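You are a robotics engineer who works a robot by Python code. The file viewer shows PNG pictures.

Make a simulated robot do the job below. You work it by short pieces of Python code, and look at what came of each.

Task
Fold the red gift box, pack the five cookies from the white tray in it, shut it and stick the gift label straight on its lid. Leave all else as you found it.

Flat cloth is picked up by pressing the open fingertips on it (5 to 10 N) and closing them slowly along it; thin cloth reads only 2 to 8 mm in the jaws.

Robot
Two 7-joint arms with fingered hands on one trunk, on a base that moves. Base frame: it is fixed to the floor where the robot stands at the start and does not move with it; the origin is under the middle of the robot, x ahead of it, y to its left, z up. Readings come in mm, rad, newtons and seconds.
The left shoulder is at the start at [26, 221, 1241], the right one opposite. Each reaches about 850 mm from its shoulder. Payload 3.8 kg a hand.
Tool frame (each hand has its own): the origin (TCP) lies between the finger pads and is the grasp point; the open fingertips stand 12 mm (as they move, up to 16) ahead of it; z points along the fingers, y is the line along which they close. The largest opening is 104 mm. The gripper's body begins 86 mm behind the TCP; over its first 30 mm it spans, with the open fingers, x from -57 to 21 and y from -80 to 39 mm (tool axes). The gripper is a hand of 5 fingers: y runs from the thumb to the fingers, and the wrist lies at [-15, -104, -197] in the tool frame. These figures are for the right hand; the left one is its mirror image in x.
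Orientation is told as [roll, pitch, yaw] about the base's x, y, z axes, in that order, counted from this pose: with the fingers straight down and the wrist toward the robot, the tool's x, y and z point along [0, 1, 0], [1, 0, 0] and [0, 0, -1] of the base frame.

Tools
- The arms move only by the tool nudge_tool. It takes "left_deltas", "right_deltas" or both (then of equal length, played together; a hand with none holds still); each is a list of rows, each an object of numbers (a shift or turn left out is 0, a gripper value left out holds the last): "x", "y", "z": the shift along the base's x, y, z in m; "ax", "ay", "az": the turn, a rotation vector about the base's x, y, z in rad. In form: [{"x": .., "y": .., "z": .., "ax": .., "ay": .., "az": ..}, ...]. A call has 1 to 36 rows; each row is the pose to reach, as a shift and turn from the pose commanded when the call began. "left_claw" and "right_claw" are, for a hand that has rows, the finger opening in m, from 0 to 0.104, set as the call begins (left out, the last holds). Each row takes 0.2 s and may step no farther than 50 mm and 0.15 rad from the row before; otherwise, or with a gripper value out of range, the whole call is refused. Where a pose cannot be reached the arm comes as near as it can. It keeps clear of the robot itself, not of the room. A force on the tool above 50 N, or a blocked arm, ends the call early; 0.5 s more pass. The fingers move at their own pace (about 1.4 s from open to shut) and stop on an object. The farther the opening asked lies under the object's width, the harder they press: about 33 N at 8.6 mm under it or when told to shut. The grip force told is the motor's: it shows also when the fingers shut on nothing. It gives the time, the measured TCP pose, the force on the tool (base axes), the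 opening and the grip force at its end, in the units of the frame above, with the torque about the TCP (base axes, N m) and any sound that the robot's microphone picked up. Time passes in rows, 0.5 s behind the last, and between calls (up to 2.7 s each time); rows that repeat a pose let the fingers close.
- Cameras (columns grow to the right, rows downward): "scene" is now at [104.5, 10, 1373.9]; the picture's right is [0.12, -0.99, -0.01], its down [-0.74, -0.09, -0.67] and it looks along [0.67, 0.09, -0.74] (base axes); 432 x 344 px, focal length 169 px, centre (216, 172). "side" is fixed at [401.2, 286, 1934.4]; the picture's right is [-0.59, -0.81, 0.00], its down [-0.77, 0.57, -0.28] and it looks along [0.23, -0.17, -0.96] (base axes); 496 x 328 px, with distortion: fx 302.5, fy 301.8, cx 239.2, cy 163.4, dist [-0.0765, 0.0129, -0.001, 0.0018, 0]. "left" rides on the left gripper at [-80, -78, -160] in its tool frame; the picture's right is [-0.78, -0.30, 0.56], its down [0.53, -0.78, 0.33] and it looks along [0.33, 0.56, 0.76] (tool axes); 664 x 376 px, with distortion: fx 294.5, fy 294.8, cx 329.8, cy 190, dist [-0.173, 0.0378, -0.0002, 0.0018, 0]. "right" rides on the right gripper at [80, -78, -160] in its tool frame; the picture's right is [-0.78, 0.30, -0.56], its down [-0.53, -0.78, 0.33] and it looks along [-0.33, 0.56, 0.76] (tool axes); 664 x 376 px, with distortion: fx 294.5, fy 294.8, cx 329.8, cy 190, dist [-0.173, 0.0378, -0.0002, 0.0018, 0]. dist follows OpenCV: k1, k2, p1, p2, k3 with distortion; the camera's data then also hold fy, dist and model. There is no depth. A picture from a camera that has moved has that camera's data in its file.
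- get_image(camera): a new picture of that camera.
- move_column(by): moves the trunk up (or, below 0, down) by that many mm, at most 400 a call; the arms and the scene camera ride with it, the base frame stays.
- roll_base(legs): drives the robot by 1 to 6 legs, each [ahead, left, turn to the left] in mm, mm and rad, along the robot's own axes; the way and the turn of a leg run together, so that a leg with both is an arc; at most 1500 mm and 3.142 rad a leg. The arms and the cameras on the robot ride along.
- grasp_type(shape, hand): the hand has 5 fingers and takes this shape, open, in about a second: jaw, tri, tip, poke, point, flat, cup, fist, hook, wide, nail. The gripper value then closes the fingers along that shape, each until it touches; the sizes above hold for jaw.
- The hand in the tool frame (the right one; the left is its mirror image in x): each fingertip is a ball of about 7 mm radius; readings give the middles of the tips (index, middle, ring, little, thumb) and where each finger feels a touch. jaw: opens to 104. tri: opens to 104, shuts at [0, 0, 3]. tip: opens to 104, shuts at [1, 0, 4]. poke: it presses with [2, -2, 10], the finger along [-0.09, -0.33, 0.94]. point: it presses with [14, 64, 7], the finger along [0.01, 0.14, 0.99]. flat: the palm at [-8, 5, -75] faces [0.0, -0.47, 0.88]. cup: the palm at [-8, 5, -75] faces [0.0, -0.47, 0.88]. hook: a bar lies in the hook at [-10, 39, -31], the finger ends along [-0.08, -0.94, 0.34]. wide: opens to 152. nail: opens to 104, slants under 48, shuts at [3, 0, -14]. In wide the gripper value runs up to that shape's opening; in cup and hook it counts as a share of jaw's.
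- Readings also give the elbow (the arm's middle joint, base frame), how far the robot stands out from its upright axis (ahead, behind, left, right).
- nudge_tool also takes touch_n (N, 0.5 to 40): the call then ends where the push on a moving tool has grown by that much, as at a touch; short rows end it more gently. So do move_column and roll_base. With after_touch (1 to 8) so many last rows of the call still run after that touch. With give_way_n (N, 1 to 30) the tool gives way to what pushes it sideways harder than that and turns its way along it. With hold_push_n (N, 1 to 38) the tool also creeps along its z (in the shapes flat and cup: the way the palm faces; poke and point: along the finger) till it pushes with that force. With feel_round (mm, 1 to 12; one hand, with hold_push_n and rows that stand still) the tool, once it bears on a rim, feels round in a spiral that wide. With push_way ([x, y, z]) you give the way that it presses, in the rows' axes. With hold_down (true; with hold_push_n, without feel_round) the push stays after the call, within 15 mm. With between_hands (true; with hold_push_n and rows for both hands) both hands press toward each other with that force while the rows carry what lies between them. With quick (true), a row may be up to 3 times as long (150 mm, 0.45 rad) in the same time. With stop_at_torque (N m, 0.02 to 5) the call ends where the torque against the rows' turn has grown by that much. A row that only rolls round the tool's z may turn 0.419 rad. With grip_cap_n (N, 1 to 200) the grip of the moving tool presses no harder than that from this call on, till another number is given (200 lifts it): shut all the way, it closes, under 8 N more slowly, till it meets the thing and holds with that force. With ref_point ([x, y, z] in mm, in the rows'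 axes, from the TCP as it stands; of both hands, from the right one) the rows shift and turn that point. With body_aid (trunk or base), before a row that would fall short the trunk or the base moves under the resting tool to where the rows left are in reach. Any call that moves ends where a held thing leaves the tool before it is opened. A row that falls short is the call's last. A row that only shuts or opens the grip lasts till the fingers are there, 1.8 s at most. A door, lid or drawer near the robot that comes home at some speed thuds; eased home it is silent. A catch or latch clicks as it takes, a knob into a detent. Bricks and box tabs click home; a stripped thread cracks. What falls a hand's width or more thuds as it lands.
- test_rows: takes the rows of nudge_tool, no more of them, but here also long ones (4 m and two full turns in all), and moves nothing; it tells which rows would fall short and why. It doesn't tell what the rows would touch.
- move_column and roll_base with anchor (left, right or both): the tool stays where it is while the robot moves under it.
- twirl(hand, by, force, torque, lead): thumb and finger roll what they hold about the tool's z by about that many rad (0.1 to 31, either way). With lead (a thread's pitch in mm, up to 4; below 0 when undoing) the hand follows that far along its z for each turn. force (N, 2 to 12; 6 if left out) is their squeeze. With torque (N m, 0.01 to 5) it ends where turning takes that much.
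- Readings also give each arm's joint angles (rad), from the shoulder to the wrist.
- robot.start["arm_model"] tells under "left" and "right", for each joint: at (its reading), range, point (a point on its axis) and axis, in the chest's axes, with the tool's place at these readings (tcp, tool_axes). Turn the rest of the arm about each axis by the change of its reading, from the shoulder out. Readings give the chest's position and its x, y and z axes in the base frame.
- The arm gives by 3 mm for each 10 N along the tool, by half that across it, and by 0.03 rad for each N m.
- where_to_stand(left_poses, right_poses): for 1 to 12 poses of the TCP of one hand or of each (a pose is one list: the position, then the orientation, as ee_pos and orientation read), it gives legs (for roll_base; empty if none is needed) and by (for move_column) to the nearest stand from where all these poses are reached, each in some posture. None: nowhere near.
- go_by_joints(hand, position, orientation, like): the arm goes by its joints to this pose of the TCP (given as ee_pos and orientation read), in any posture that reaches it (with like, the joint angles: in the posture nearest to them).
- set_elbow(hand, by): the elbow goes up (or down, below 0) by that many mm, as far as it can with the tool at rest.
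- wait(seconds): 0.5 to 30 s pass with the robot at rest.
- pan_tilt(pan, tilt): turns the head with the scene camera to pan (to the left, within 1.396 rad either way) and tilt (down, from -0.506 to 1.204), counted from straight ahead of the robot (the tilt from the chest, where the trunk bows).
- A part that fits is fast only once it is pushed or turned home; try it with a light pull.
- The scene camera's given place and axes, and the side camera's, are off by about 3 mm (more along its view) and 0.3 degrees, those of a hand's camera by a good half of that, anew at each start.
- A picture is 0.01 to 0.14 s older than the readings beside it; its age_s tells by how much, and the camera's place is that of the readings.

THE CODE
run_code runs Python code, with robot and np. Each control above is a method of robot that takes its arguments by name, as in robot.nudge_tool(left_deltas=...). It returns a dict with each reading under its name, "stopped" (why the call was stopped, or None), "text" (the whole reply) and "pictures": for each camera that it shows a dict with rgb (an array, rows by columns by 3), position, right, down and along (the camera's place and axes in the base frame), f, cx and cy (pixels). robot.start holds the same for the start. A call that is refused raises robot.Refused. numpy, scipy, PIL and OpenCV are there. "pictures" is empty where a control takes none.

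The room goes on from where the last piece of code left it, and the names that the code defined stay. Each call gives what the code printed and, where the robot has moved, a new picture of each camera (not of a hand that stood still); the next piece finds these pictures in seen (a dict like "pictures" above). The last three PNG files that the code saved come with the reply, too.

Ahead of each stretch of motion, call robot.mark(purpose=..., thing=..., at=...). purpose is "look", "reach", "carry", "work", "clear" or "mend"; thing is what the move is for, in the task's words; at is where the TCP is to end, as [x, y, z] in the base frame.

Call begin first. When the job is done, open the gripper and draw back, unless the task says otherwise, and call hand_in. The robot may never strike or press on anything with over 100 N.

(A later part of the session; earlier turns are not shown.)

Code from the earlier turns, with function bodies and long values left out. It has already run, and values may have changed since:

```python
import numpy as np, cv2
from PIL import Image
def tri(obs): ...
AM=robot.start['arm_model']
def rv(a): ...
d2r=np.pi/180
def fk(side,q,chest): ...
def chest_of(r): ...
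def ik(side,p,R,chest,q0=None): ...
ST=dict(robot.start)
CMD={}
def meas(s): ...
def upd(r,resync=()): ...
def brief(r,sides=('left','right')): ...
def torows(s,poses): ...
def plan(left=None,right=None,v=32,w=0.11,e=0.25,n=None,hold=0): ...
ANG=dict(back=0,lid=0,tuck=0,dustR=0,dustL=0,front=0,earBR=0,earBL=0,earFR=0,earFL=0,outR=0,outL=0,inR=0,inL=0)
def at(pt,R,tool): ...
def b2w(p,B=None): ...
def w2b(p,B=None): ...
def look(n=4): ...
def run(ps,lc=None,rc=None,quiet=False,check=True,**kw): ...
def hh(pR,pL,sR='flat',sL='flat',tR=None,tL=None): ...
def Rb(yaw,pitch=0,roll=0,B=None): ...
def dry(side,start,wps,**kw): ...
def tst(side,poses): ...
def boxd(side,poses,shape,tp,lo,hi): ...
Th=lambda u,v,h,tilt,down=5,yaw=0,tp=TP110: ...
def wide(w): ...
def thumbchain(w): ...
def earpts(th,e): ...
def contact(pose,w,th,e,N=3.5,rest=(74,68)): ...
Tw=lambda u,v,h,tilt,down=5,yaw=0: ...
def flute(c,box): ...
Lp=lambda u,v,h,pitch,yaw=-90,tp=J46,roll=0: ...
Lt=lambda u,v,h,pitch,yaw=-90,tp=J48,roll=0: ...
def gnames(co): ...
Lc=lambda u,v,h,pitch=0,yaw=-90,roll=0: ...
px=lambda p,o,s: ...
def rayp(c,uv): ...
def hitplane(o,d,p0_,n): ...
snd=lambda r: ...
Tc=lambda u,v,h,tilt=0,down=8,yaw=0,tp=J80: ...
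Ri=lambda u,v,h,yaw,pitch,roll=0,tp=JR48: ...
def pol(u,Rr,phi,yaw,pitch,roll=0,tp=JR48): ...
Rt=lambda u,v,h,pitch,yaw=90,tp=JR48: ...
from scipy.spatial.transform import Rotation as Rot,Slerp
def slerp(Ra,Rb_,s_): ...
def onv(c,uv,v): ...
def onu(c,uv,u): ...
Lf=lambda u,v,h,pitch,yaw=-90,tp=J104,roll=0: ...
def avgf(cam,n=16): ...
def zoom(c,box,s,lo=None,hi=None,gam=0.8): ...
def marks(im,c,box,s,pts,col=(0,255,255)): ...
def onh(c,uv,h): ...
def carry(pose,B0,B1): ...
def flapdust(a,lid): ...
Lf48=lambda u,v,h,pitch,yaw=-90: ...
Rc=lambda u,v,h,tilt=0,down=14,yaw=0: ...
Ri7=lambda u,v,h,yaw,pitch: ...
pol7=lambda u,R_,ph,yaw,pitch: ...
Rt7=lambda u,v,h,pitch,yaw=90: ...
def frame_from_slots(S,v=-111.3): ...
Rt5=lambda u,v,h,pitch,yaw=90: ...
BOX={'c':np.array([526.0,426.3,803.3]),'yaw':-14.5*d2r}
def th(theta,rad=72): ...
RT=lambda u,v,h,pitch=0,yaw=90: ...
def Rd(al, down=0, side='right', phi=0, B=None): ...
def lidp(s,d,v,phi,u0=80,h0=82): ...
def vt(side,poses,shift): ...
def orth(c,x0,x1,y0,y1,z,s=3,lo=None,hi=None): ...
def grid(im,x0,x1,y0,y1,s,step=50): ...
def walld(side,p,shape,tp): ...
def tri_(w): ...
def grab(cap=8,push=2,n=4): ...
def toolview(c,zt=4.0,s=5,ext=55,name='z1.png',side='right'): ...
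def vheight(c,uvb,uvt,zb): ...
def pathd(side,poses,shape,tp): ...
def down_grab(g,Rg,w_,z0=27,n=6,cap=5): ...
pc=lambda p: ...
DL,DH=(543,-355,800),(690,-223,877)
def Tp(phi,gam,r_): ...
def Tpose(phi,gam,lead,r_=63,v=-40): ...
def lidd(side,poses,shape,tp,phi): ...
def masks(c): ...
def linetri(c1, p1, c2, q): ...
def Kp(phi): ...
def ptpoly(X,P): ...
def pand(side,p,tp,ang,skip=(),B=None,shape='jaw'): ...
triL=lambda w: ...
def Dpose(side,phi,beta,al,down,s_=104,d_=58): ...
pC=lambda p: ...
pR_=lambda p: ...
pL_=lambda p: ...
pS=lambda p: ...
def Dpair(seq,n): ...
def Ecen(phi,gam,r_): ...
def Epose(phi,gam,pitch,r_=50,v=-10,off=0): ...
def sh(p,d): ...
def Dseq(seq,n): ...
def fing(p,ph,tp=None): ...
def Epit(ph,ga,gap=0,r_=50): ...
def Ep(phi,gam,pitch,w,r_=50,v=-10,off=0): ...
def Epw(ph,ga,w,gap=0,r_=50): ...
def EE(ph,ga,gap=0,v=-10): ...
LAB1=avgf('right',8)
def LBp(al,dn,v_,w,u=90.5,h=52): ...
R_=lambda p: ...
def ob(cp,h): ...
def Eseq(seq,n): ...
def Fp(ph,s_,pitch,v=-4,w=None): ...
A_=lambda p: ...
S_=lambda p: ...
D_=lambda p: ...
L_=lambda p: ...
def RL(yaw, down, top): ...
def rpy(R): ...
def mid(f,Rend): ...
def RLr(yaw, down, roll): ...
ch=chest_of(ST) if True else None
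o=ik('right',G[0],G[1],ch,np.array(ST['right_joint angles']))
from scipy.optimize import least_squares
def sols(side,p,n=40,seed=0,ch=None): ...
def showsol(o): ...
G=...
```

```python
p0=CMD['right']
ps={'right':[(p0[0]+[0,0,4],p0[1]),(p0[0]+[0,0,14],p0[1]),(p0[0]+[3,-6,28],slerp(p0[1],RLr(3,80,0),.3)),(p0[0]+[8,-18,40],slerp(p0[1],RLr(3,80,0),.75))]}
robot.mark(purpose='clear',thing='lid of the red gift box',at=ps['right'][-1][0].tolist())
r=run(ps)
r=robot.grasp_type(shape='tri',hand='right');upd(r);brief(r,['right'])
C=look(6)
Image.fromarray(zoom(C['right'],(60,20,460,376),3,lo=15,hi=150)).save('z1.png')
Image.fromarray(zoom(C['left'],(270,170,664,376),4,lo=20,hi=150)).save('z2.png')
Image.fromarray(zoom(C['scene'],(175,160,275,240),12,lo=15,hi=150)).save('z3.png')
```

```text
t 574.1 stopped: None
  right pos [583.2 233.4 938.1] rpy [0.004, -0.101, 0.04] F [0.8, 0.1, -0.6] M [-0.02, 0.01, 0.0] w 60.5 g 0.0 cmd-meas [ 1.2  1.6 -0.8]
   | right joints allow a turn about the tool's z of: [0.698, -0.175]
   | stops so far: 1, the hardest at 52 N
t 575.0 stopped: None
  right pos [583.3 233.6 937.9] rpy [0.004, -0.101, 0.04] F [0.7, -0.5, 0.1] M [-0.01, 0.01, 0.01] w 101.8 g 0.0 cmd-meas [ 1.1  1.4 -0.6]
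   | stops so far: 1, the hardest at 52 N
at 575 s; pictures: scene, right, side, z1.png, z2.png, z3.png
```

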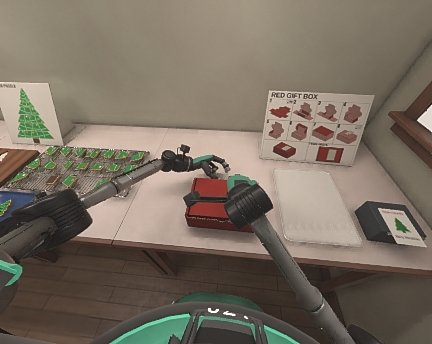

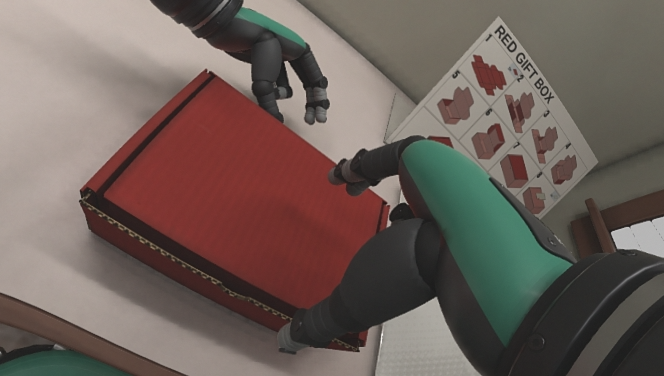

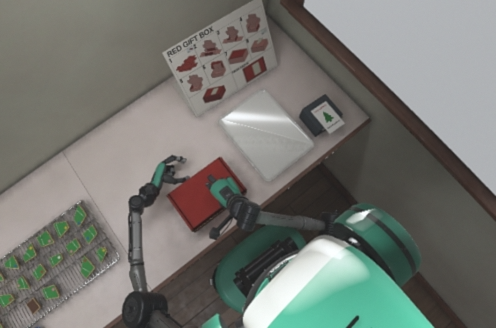

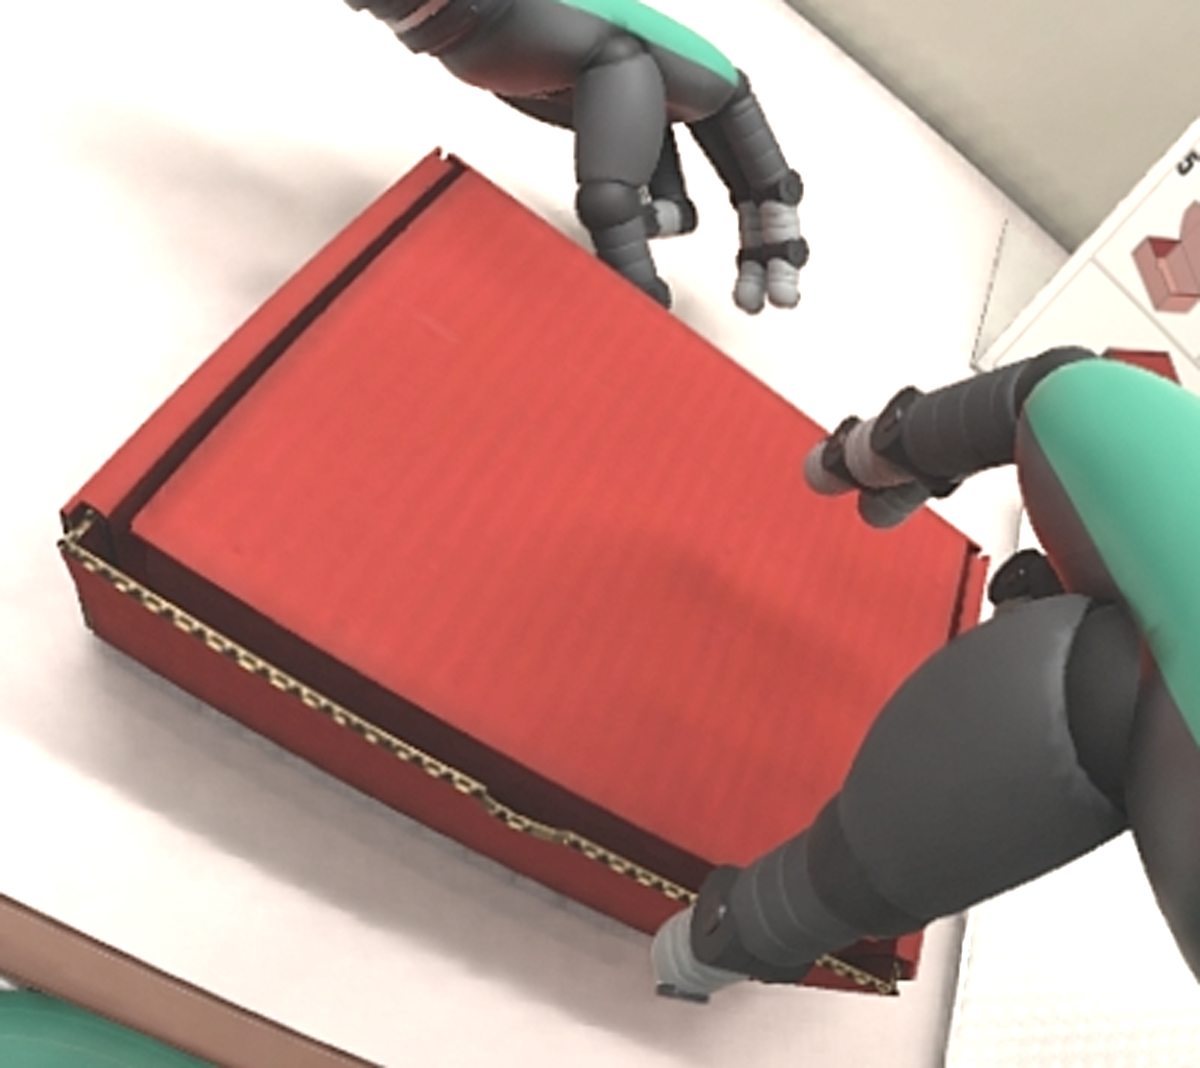

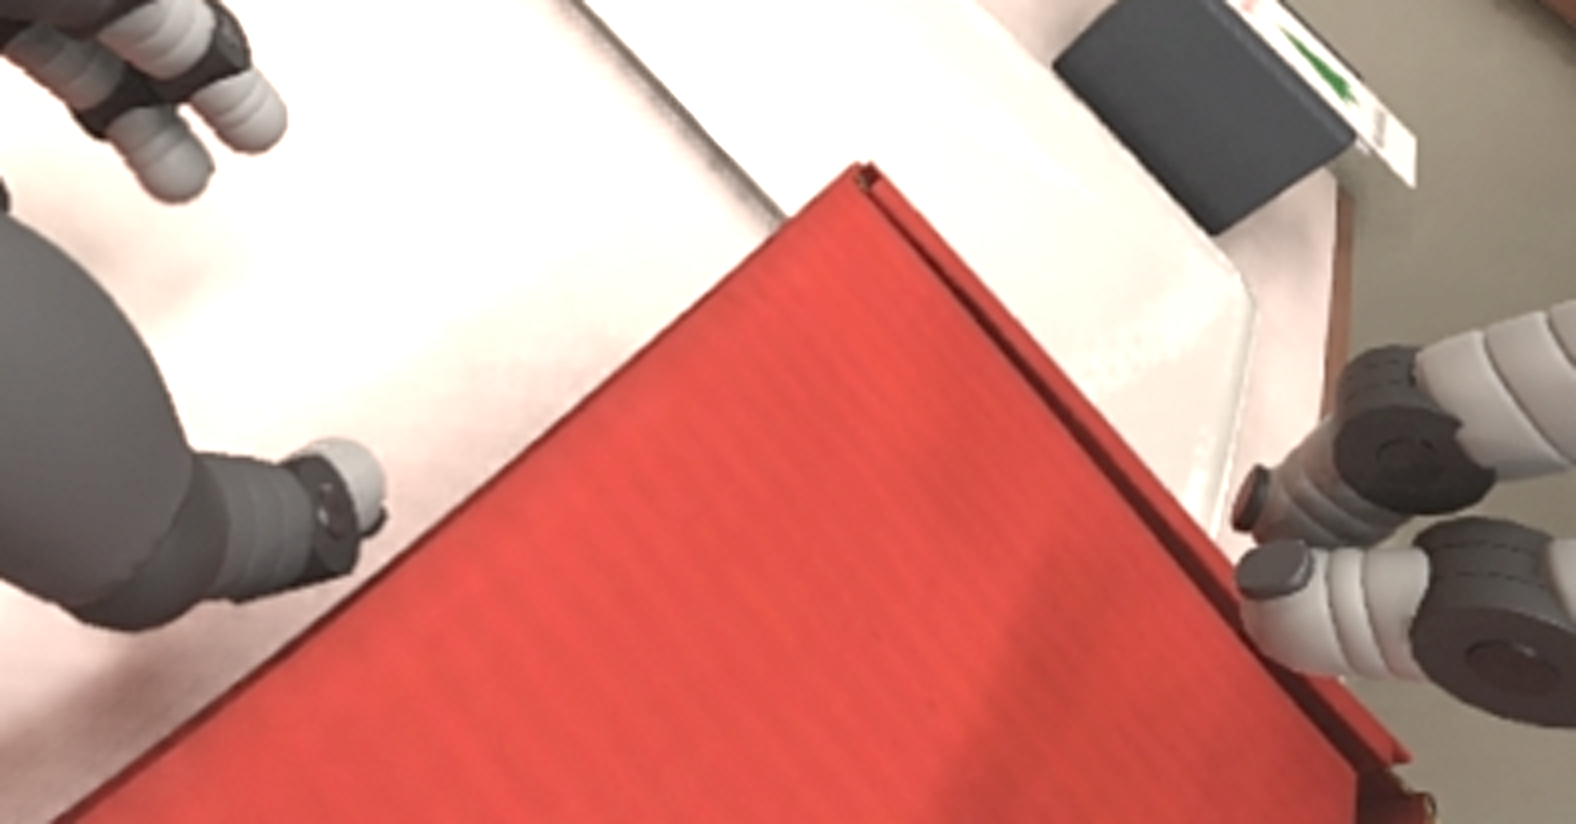

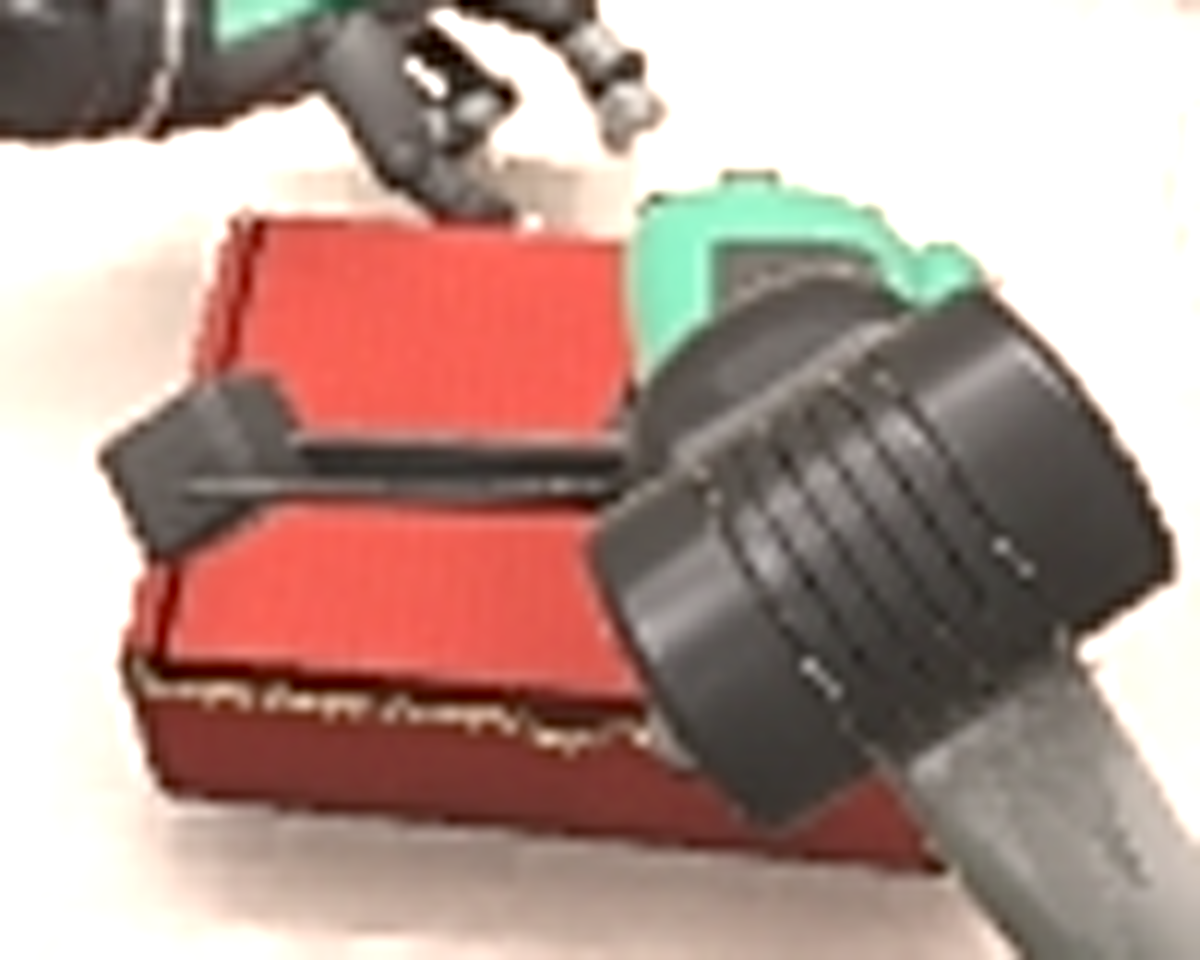

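```python
cr,cl,cc=C['right'],C['left'],C['scene']
R_=lambda p:(cr,px(p,(60,20),3));L_=lambda p:(cl,px(p,(270,170),4));S_=lambda p:(cc,px(p,(175,160),12))
for nm,v in {'lidFL':[R_((132,526)),S_((160,660))],'lidBL':[R_((468,167)),S_((265,222))],'lidBR':[R_((972,549)),L_((872,188))],'wFR':[R_((897,990)),L_((1430,800))],'sFR':[R_((915,978)),L_((1410,760))]}.items():
    X,e=tri(v);print(nm,X.round(1),w2b(X).round(1),np.round(e,1).tolist())
for h in(79,82):
    print(h,'R: left edge',[ob(R_(p),h) for p in[(468,167),(132,526)]],'front edge',[ob(R_(p),h) for p in[(400,693),(720,868)]],'back',[ob(R_(p),84) for p in[(468,167),(800,412),(972,549)]])
    print('   L: right edge',[ob(L_(p),h) for p in[(872,192),(1356,772)]],'back',[ob(L_(p),84) for p in[(850,172),(500,470),(50,823)]])
print('front wall top',[ob(R_(p),82) for p in[(75,553),(470,790),(890,988)]])
```

```text
lidFL [560.1 372.2 872.5] [-74.6 108.7  69.2] [[-1.5, -1.8], [0.4, 0.2]]
lidBL [700.8 371.2 892.2] [ 66.1 105.2  88.9] [[-0.9, -0.6], [0.2, -0.0]]
lidBR [708.9 151.7 885.3] [  70.4 -114.4   82. ] [[-0.3, 0.1], [0.2, -0.3]]
wFR [549.6 143.  883.7] [ -89.  -120.3   80.4] [[-0.4, 0.1], [0.1, -0.4]]
sFR [554.5 138.4 884.4] [ -84.2 -125.    81.1] [[-0.6, 0.2], [0.2, -0.6]]
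79 R: left edge [[76.9, 107.3, 79.0], [-78.3, 104.3, 79.0]] front edge [[-78.5, 34.6, 79.0], [-78.8, -56.9, 79.0]] back [[71.5, 105.8, 84.0], [71.8, -29.1, 84.0], [68.7, -113.2, 84.0]]
   L: right edge [[69.4, -118.3, 79.0], [-74.7, -109.3, 79.0]] back [[75.8, -107.9, 84.0], [76.7, 16.8, 84.0], [76.1, 90.6, 84.0]]
82 R: left edge [[73.7, 106.4, 82.0], [-79.3, 103.4, 82.0]] front edge [[-79.5, 34.8, 82.0], [-79.8, -55.4, 82.0]] back [[71.5, 105.8, 84.0], [71.8, -29.1, 84.0], [68.7, -113.2, 84.0]]
   L: right edge [[69.7, -112.7, 82.0], [-71.1, -103.9, 82.0]] back [[75.8, -107.9, 84.0], [76.7, 16.8, 84.0], [76.1, 90.6, 84.0]]
front wall top [[-91.0, 108.7, 82.0], [-91.1, 10.4, 82.0], [-89.6, -116.8, 82.0]]
at 575 s; pictures: none, as the robot has not moved
```

```python
BOX['c'][:2]=b2w([-3.5,-3.5,0])[:2];BOX['yaw']=1.2*d2r;ANG.update(lid=91.5,tuck=88)
Rg=RL(-1.3,0,'f');G=at([558,-287.5,874],Rg,[0,0,3.5]);pre=(G[0]-42*Rg[:,2],Rg)
c=[((608,130,950),RLr(10,55,10)),((598,-20,945),RLr(5,28,10)),((533,-180,905),RLr(0,6,0))]
LW=(b2w([55,62,150]),Rb(-50,10));l0=CMD['left']
lw=[(l0[0]+[10,4,30],slerp(l0[1],LW[1],.08)),(b2w([112,40,135]),slerp(l0[1],LW[1],.5)),LW]
ps=plan(right=[(np.array(p,float),R) for p,R in c]+[pre],left=lw,v=42,w=0.125,e=0.25)
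print(len(ps['right']),tst('right',ps['right']+[G]),tst('left',ps['left']))
TB=((480,-470,750),(1200,900,802));TR=((530,-195,800),(900,110,822));BX=(b2w([-90,-120,0]),b2w([82,120,86]))
for p,q in zip(ps['right'],ps['left']):
    print(p[0].round(),[boxd('right',[p],'jaw',tri_(60),*b) for b in(TB,TR,BX,(DL,DH))],'|',w2b(q[0]).round(),boxd('left',[q],'jaw',triL(40),*BX),hh(p,q,'jaw','jaw',tri_(60),triL(40))[0])
Rp=rv([0,17*d2r,0])@RL(1.2,0,'f');PLc=(b2w([-55,-20,116]),Rp)
print(tst('right',ps['right'][1::2]+[G,(G[0]+[-5,0,50],Rg),(np.array([570,-100,940.]),Rg),(np.array([580,100,945.]),Rp),PLc]))
```

```text
18 ok ok
[588. 227. 939.] [121, 152, 34, 410] | [126.  16.  63.] 12 126
[593. 216. 942.] [122, 144, 34, 398] | [131.  17.  77.] 17 128
[598. 199. 945.] [122, 133, 34, 382] | [132.  20.  88.] 18 133
[604. 177. 948.] [121, 120, 34, 360] | [131.  23.  98.] 19 145
[607. 149. 950.] [119, 106, 32, 331] | [129.  26. 109.] 22 166
[608. 117. 950.] [116, 96, 34, 299] | [126.  30. 118.] 26 192
[606.  80. 949.] [112, 92, 57, 263] | [121.  33. 125.] 30 222
[604.  40. 948.] [107, 87, 92, 224] | [117.  37. 131.] 33 258
[600.  -1. 946.] [103, 83, 131, 185] | [112.  40. 135.] 36 297
[594. -40. 943.] [99, 79, 156, 150] | [107.  43. 138.] 38 335
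[580. -77. 936.] [90, 70, 181, 119] | [101.  46. 141.] 40 374
[ 561. -115.  925.] [78, 58, 215, 88] | [ 94.  49. 144.] 43 415
[ 543. -152.  913.] [66, 46, 251, 65] | [ 87.  52. 146.] 45 455
[ 530. -190.  902.] [53, 35, 285, 28] | [ 78.  55. 148.] 47 494
[ 523. -223.  893.] [42, 36, 313, 13] | [ 71.  58. 149.] 48 526
[ 518. -250.  885.] [33, 54, 336, 17] | [ 64.  59. 150.] 49 551
[ 514. -271.  879.] [26, 72, 354, 19] | [ 59.  61. 150.] 49 570
[ 513. -286.  874.] [21, 86, 367, 21] | [ 55.  62. 150.] 49 584
('14', 'the arm would meet the', '30.0', '0.0')
at 575 s; pictures: scene, side
```

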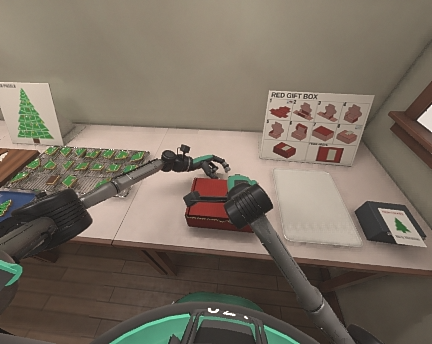

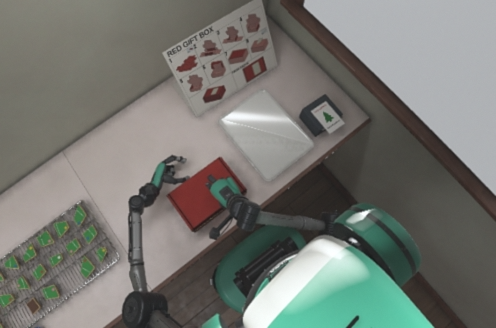

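```python
head=ps['right'][1::2]+[G,(G[0]+[-5,0,50],Rg),(np.array([570,-100,940.]),Rg)]
print(robot.test_rows(right_deltas=torows('right',head+[(np.array([590,100,945.]),Rp),PLc]))['text'][:500])
for dx,tl,yw in[(0,25,0),(0,17,10),(0,17,20),(20,17,0),(40,17,0),(60,17,0),(40,12,0)]:
    Rp_=rv([0,tl*d2r,0])@RL(1.2+yw,0,'f');P_=(b2w([-55+dx,-20,116]),Rp_)
    print(dx,tl,yw,tst('right',head+[(np.array([590+dx,100,945.]),Rp_),(P_[0]+[0,0,25],Rp_),P_,(P_[0]-30*Rp_[:,2],Rp_)]))
print(robot.where_to_stand(right_poses=[G[0].tolist()+rpy(G[1]),PLc[0].tolist()+rpy(PLc[1]),(PLc[0]-30*Rp[:,2]).tolist()+rpy(PLc[1])])['text'][:400])
```

```text
right hand would fall short: row 14 (row 14: the arm would meet the robot's body; short by 28.0 mm and 0.0 rad; another posture of the arm reaches the last pose; with body_aid the robot looks for a place from which the rows are in reach)
right fingertips at the last pose, as now bent (base frame): [[597.0, 249.0, 973.0], [598.0, 231.0, 974.0], [525.0, 214.0, 929.0], [520.0, 202.0, 928.0], [561.0, 241.0, 863.0]]
0 25 0 ('14', 'the arm would meet the', '45.0', '0.0')
0 17 10 ok
0 17 20 ok
20 17 0 ('16', 'the arm would meet the', '19.0', '0.0')
40 17 0 ok
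60 17 0 ok
40 12 0 ('16', 'the arm would meet the', '19.0', '0.0')
legs: []
by: -100.0
at 575 s; pictures: scene, side
```

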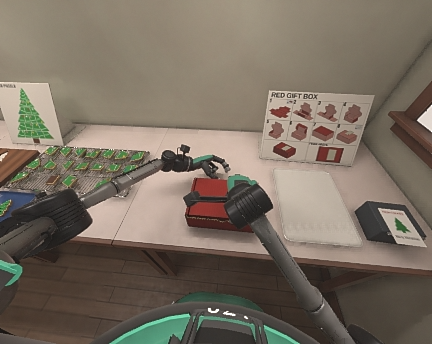

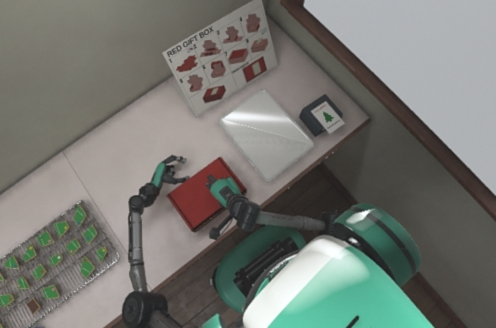

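```python
for yw in(8,11,14):
    Rg=RL(-1.3+yw,0,'f');G=at([558,-287.5,874],Rg,[0,0,3.5]);pre=(G[0]-42*Rg[:,2],Rg)
    c=[((608,130,950),RLr(10,55,10)),((598,-20,945),RLr(8,28,10)),((530,-180,905),RLr(yw-2,6,0))]
    pa=dry('right',CMD['right'],[(np.array(p,float),R) for p,R in c]+[pre],v=42,w=0.125,e=0.25)
    Rp_=rv([0,17*d2r,0])@RL(1.2+yw,0,'f');P_=(b2w([-55,-20,116]),Rp_)
    tail=[G,(G[0]+[-20,0,10],Rg),(G[0]+[-10,0,50],Rg),(np.array([575,-100,940.]),Rg),(np.array([590,100,945.]),Rp_),(P_[0]+[0,0,25],Rp_),P_,(P_[0]-[0,0,8],Rp_),(P_[0]-25*Rp_[:,2]+[0,0,-5],Rp_)]
    print(yw,round(np.linalg.norm(pre[0]+Rg@[-15,-104,-197]-[231,17,1239])),tst('right',pa+tail))
```

```text
8 590 ('27', 'the arm would meet the', '7.0', '0.0')
11 598 ok
14 606 ok
at 575 s; pictures: scene, side
```

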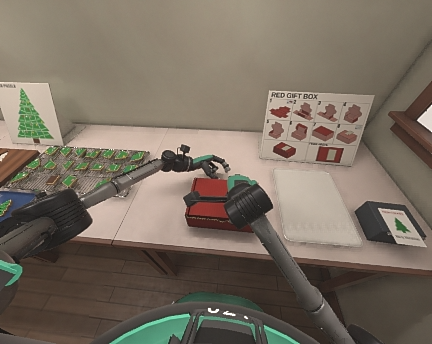

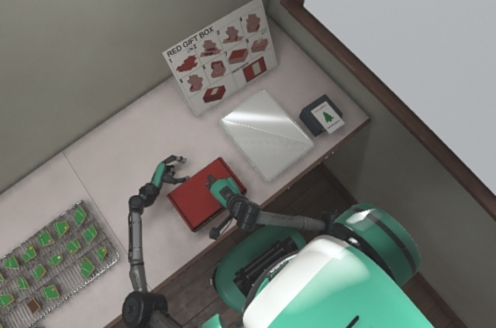

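```python
YW=12
Rg=RL(-1.3+YW,0,'f');G=at([557,-287.5,874],Rg,[0,0,3.5]);pre=(G[0]-40*Rg[:,2],Rg)
c=[((608,130,950),RLr(10,55,10)),((598,-20,945),RLr(8,28,10)),((528,-180,905),RLr(YW-2,6,0))]
ps=plan(right=[(np.array(p,float),R) for p,R in c]+[pre],left=lw,v=42,w=0.125,e=0.25)
cl_=[[boxd('right',[p],'jaw',tri_(w_),*b) for b in(TB,TR,BX,(DL,DH))] for p,w_ in zip(ps['right'],[100,90,75,60,45]+[30]*30)];print(np.min(cl_,0))
assert np.min(cl_)>10
robot.mark(purpose='reach',thing='gift label',at=G[0].tolist())
r=run(ps,rc=28,lc=22)
C=look(8)
Image.fromarray(zoom(C['right'],(170,80,470,330),4,lo=10,hi=190)).save('z1.png')
Image.fromarray(np.concatenate([zoom(C['scene'],(350,190,432,275),10,lo=20,hi=220),zoom(C['side'],(290,85,375,170),10,lo=20,hi=220)],1)).save('z2.png')
```

```text
[29 48 31 15]
t 579.4 stopped: None
  left pos [687.1 321.7 957.1] rpy [-0.009, -0.186, -0.839] F [0.1, -0.2, 0.2] M [-0.01, 0.02, 0.01] w 21.3 g 0.0 cmd-meas [-0.35  2.72 -3.8 ]
  right pos [ 511.5 -294.9  874.6] rpy [0.413, -1.558, -0.221] F [0.3, -0.2, 0.6] M [0.0, 0.01, -0.01] w 26.7 g 0.0 cmd-meas [ 2.76 -0.68 -0.6 ]
   | left joints allow a turn about the tool's z of: [3.142, -2.618]
   | right joints allow a turn about the tool's z of: [5.236, -1.92]
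   | stops so far: 1, the hardest at 52 N
at 579 s; pictures: scene, right, left, side, z1.png, z2.png
```

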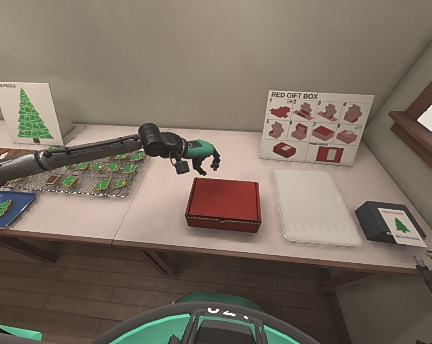

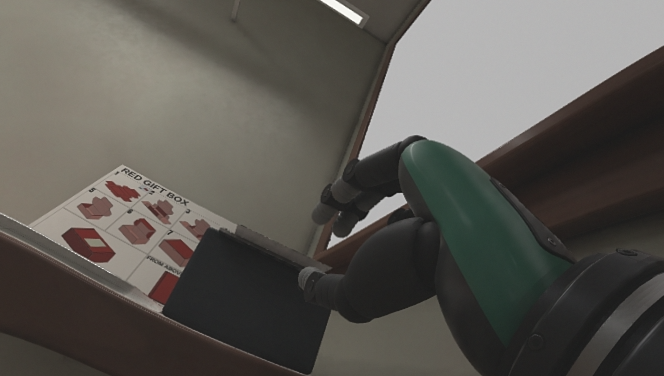

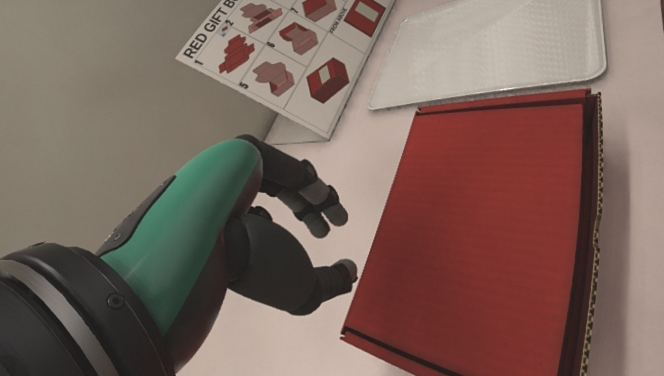

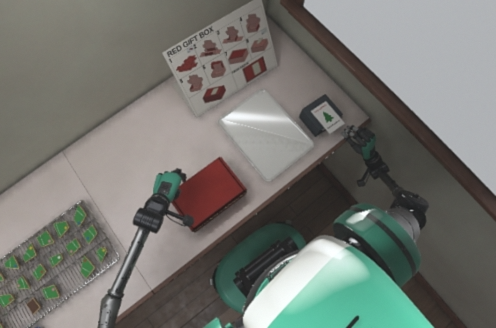

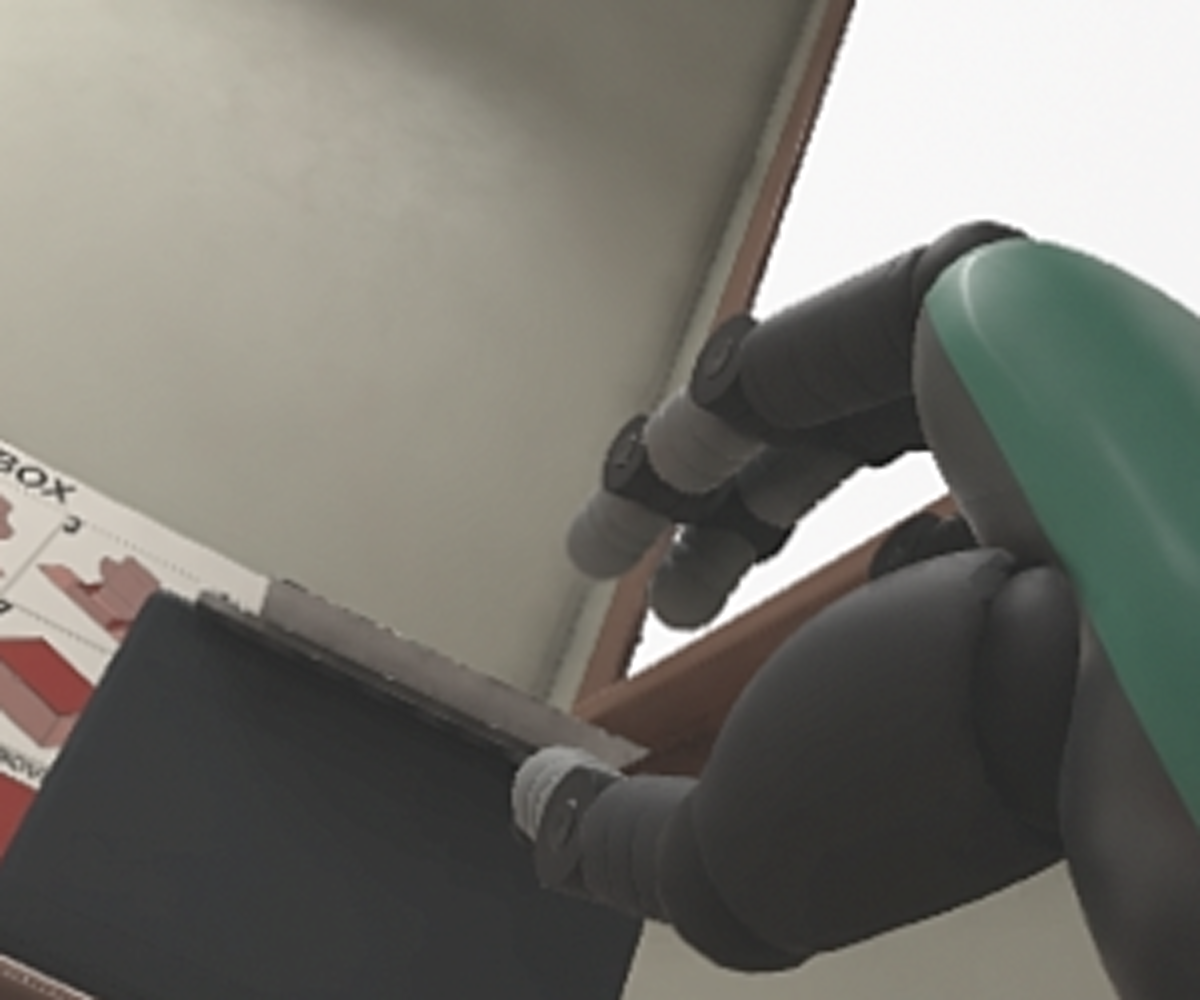

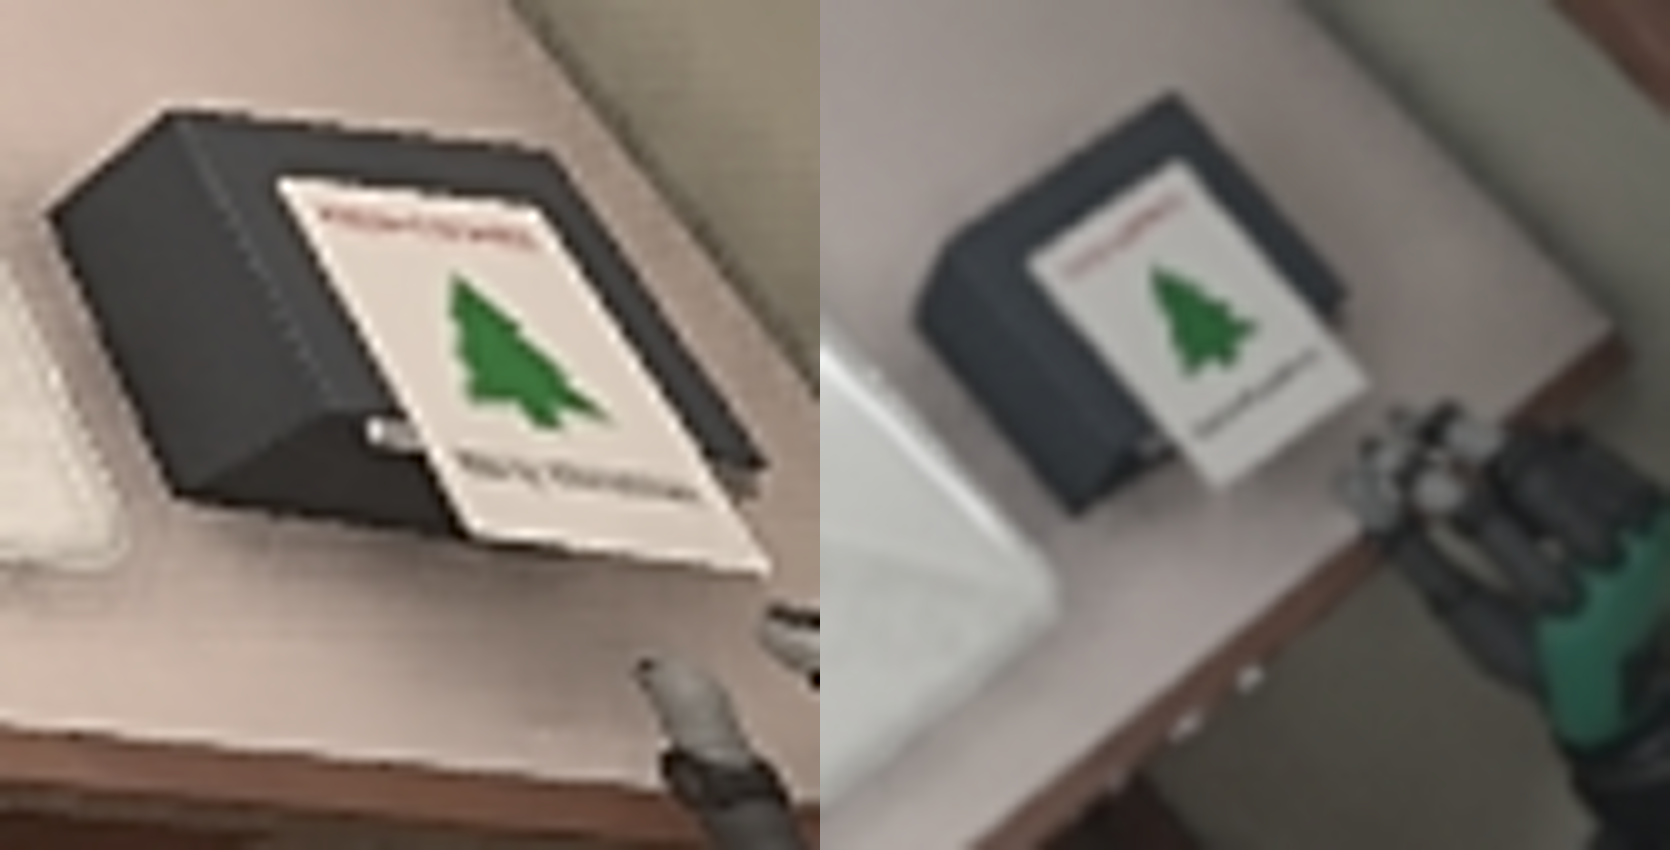

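```python
cr,cl,cc,cs5=C['right'],C['left'],C['scene'],C['side']
R_=lambda p:(cr,px(p,(170,80),4));D_=lambda p:(cs5,px((p[0]-820,p[1]),(290,85),10));S_=lambda p:(cc,px(p,(350,190),10))
for nm,v in {'NL':[R_((270,578)),D_((1215,493)),S_((473,537))],'NR':[R_((652,752)),D_((1372,383)),S_((772,574))],'NL2':[R_((270,578)),(LAB1,px((1129,277),(450,0),9))],'barL':[R_((198,595)),S_((372,432))]}.items():
    X,e=tri(v);print(nm,X.round(1),np.round(e,1).tolist())
cc=avgf('scene',16);cs5=avgf('side',16)
Image.fromarray(zoom(cl,(330,80,620,376),4,lo=20,hi=150)).save('z1.png')
Image.fromarray(np.concatenate([zoom(cc,(178,165,268,240),10,lo=20,hi=170),zoom(cs5,(162,155,252,230),10,lo=20,hi=170)],1)).save('z2.png')
```

```text
NL [ 546.  -242.4  876.5] [[6.3, 0.9], [-1.3, 1.0], [0.8, -0.2]]
NR [ 545.7 -321.3  877.7] [[5.6, 0.9], [-1.7, 1.0], [1.9, -0.4]]
NL2 [ 542.5 -238.6  874.3] [[0.8, -0.5], [-0.3, 0.6]]
barL [ 574.1 -226.7  876.1] [[1.6, -0.4], [-0.6, 0.0]]
at 579 s; pictures: z1.png, z2.png
```

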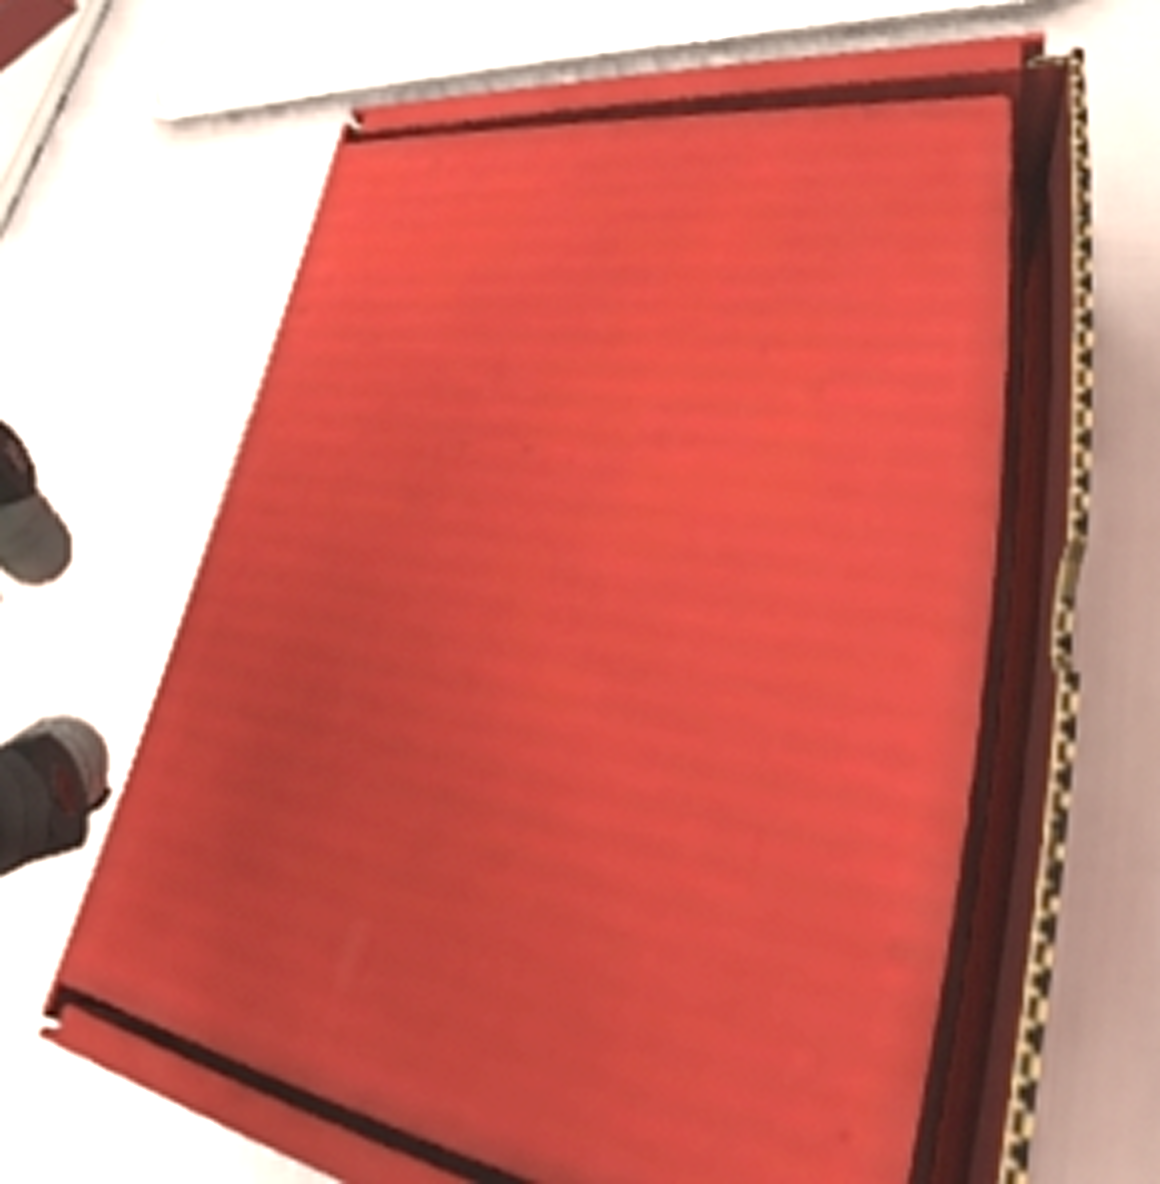

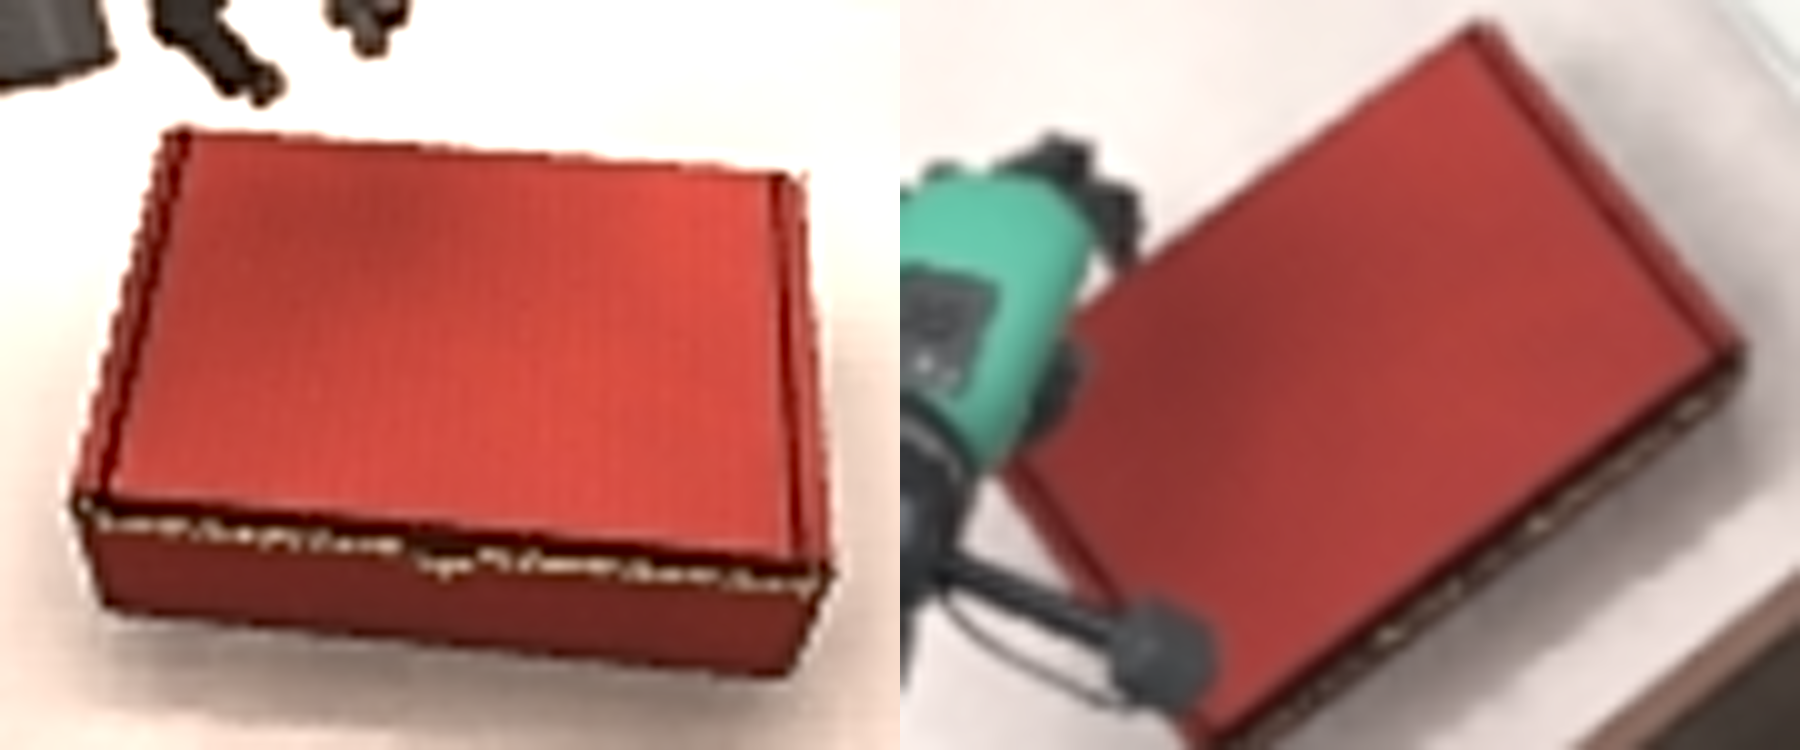

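```python
L_=lambda p:(cl,px(p,(330,80),4));S_=lambda p:(cc,px(p,(178,165),10));D_=lambda p:(cs5,px((p[0]-900,p[1]),(162,155),10))
LID={}
for nm,v in {'BR':[L_((349,143)),S_((770,175)),D_((1465,42))],'FR':[L_((1011,96)),S_((790,555)),D_((1713,352))],'BL':[L_((60,984)),S_((190,134))],'FL':[S_((110,490)),D_((1213,725))]}.items():
    X,e=tri(v);LID[nm]=X;print(nm,X.round(1),w2b(X).round(1),np.round(e,1).tolist())
G=at([557.5,-281,874.8],Rg,[0,0,3.5])
r=run(plan(right=[G],v=12,e=0.3),quiet=True);print(meas('right')[0],r.get('right_touch'),r['right_ft_force'])
if not r.get('right_touch'):
    r=run({'right':[CMD['right']]*2},rc=0,grip_cap_n=10)
    p,R=meas('right');print([None if t is None else (p+R@np.array(t)).round(1).tolist() for t in ST['right_touch']])
C=look(4)
Image.fromarray(zoom(C['right'],(170,80,470,330),4,lo=10,hi=190)).save('z1.png')
Image.fromarray(np.concatenate([zoom(C['scene'],(350,190,432,275),10,lo=20,hi=220),zoom(C['side'],(290,85,375,170),10,lo=20,hi=220)],1)).save('z2.png')
```

```text
BR [711.3 156.6 887.7] [  76.  -106.3   84.4] [[-0.2, 0.2], [0.5, 0.0], [-0.3, 0.3]]
FR [563.6 152.1 882.3] [ -71.7 -107.7   79. ] [[-1.1, 0.1], [0.9, 0.1], [-0.5, 0.6]]
BL [708.2 374.  884. ] [ 77.5 111.1  80.7] [[0.6, 1.1], [0.2, -0.2]]
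FL [559.7 369.8 881. ] [-71.1 110.   77.7] [[0.1, -0.0], [-0.1, 0.1]]
[ 554.2 -280.8  874.3] None [-0.1, -0.5, -0.3]
t 582.3 stopped: None
  right pos [ 554.2 -280.8  874.7] rpy [0.414, -1.559, -0.223] F [0.6, 0.1, 1.4] M [-0.01, -0.04, 0.0] w 0.1 g 9.7 cmd-meas [-0.14 -0.85  0.1 ]
   | left_mean force: [-0.27, 0.17, -0.03]
   | right_mean force: [-0.23, -0.13, 0.26]
   | right_touch: [[9.6, -0.4, 4.4], [-8.3, -0.7, 3.3], -, -, [-0.5, 0.8, 1.6]]
   | right joints allow a turn about the tool's z of: [2.618, -1.92]
   | stops so far: 1, the hardest at 52 N
[[556.7, -270.5, 874.3], [559.0, -288.3, 873.9], None, None, [555.9, -281.0, 875.5]]
at 582 s; pictures: scene, right, side, z1.png, z2.png
```

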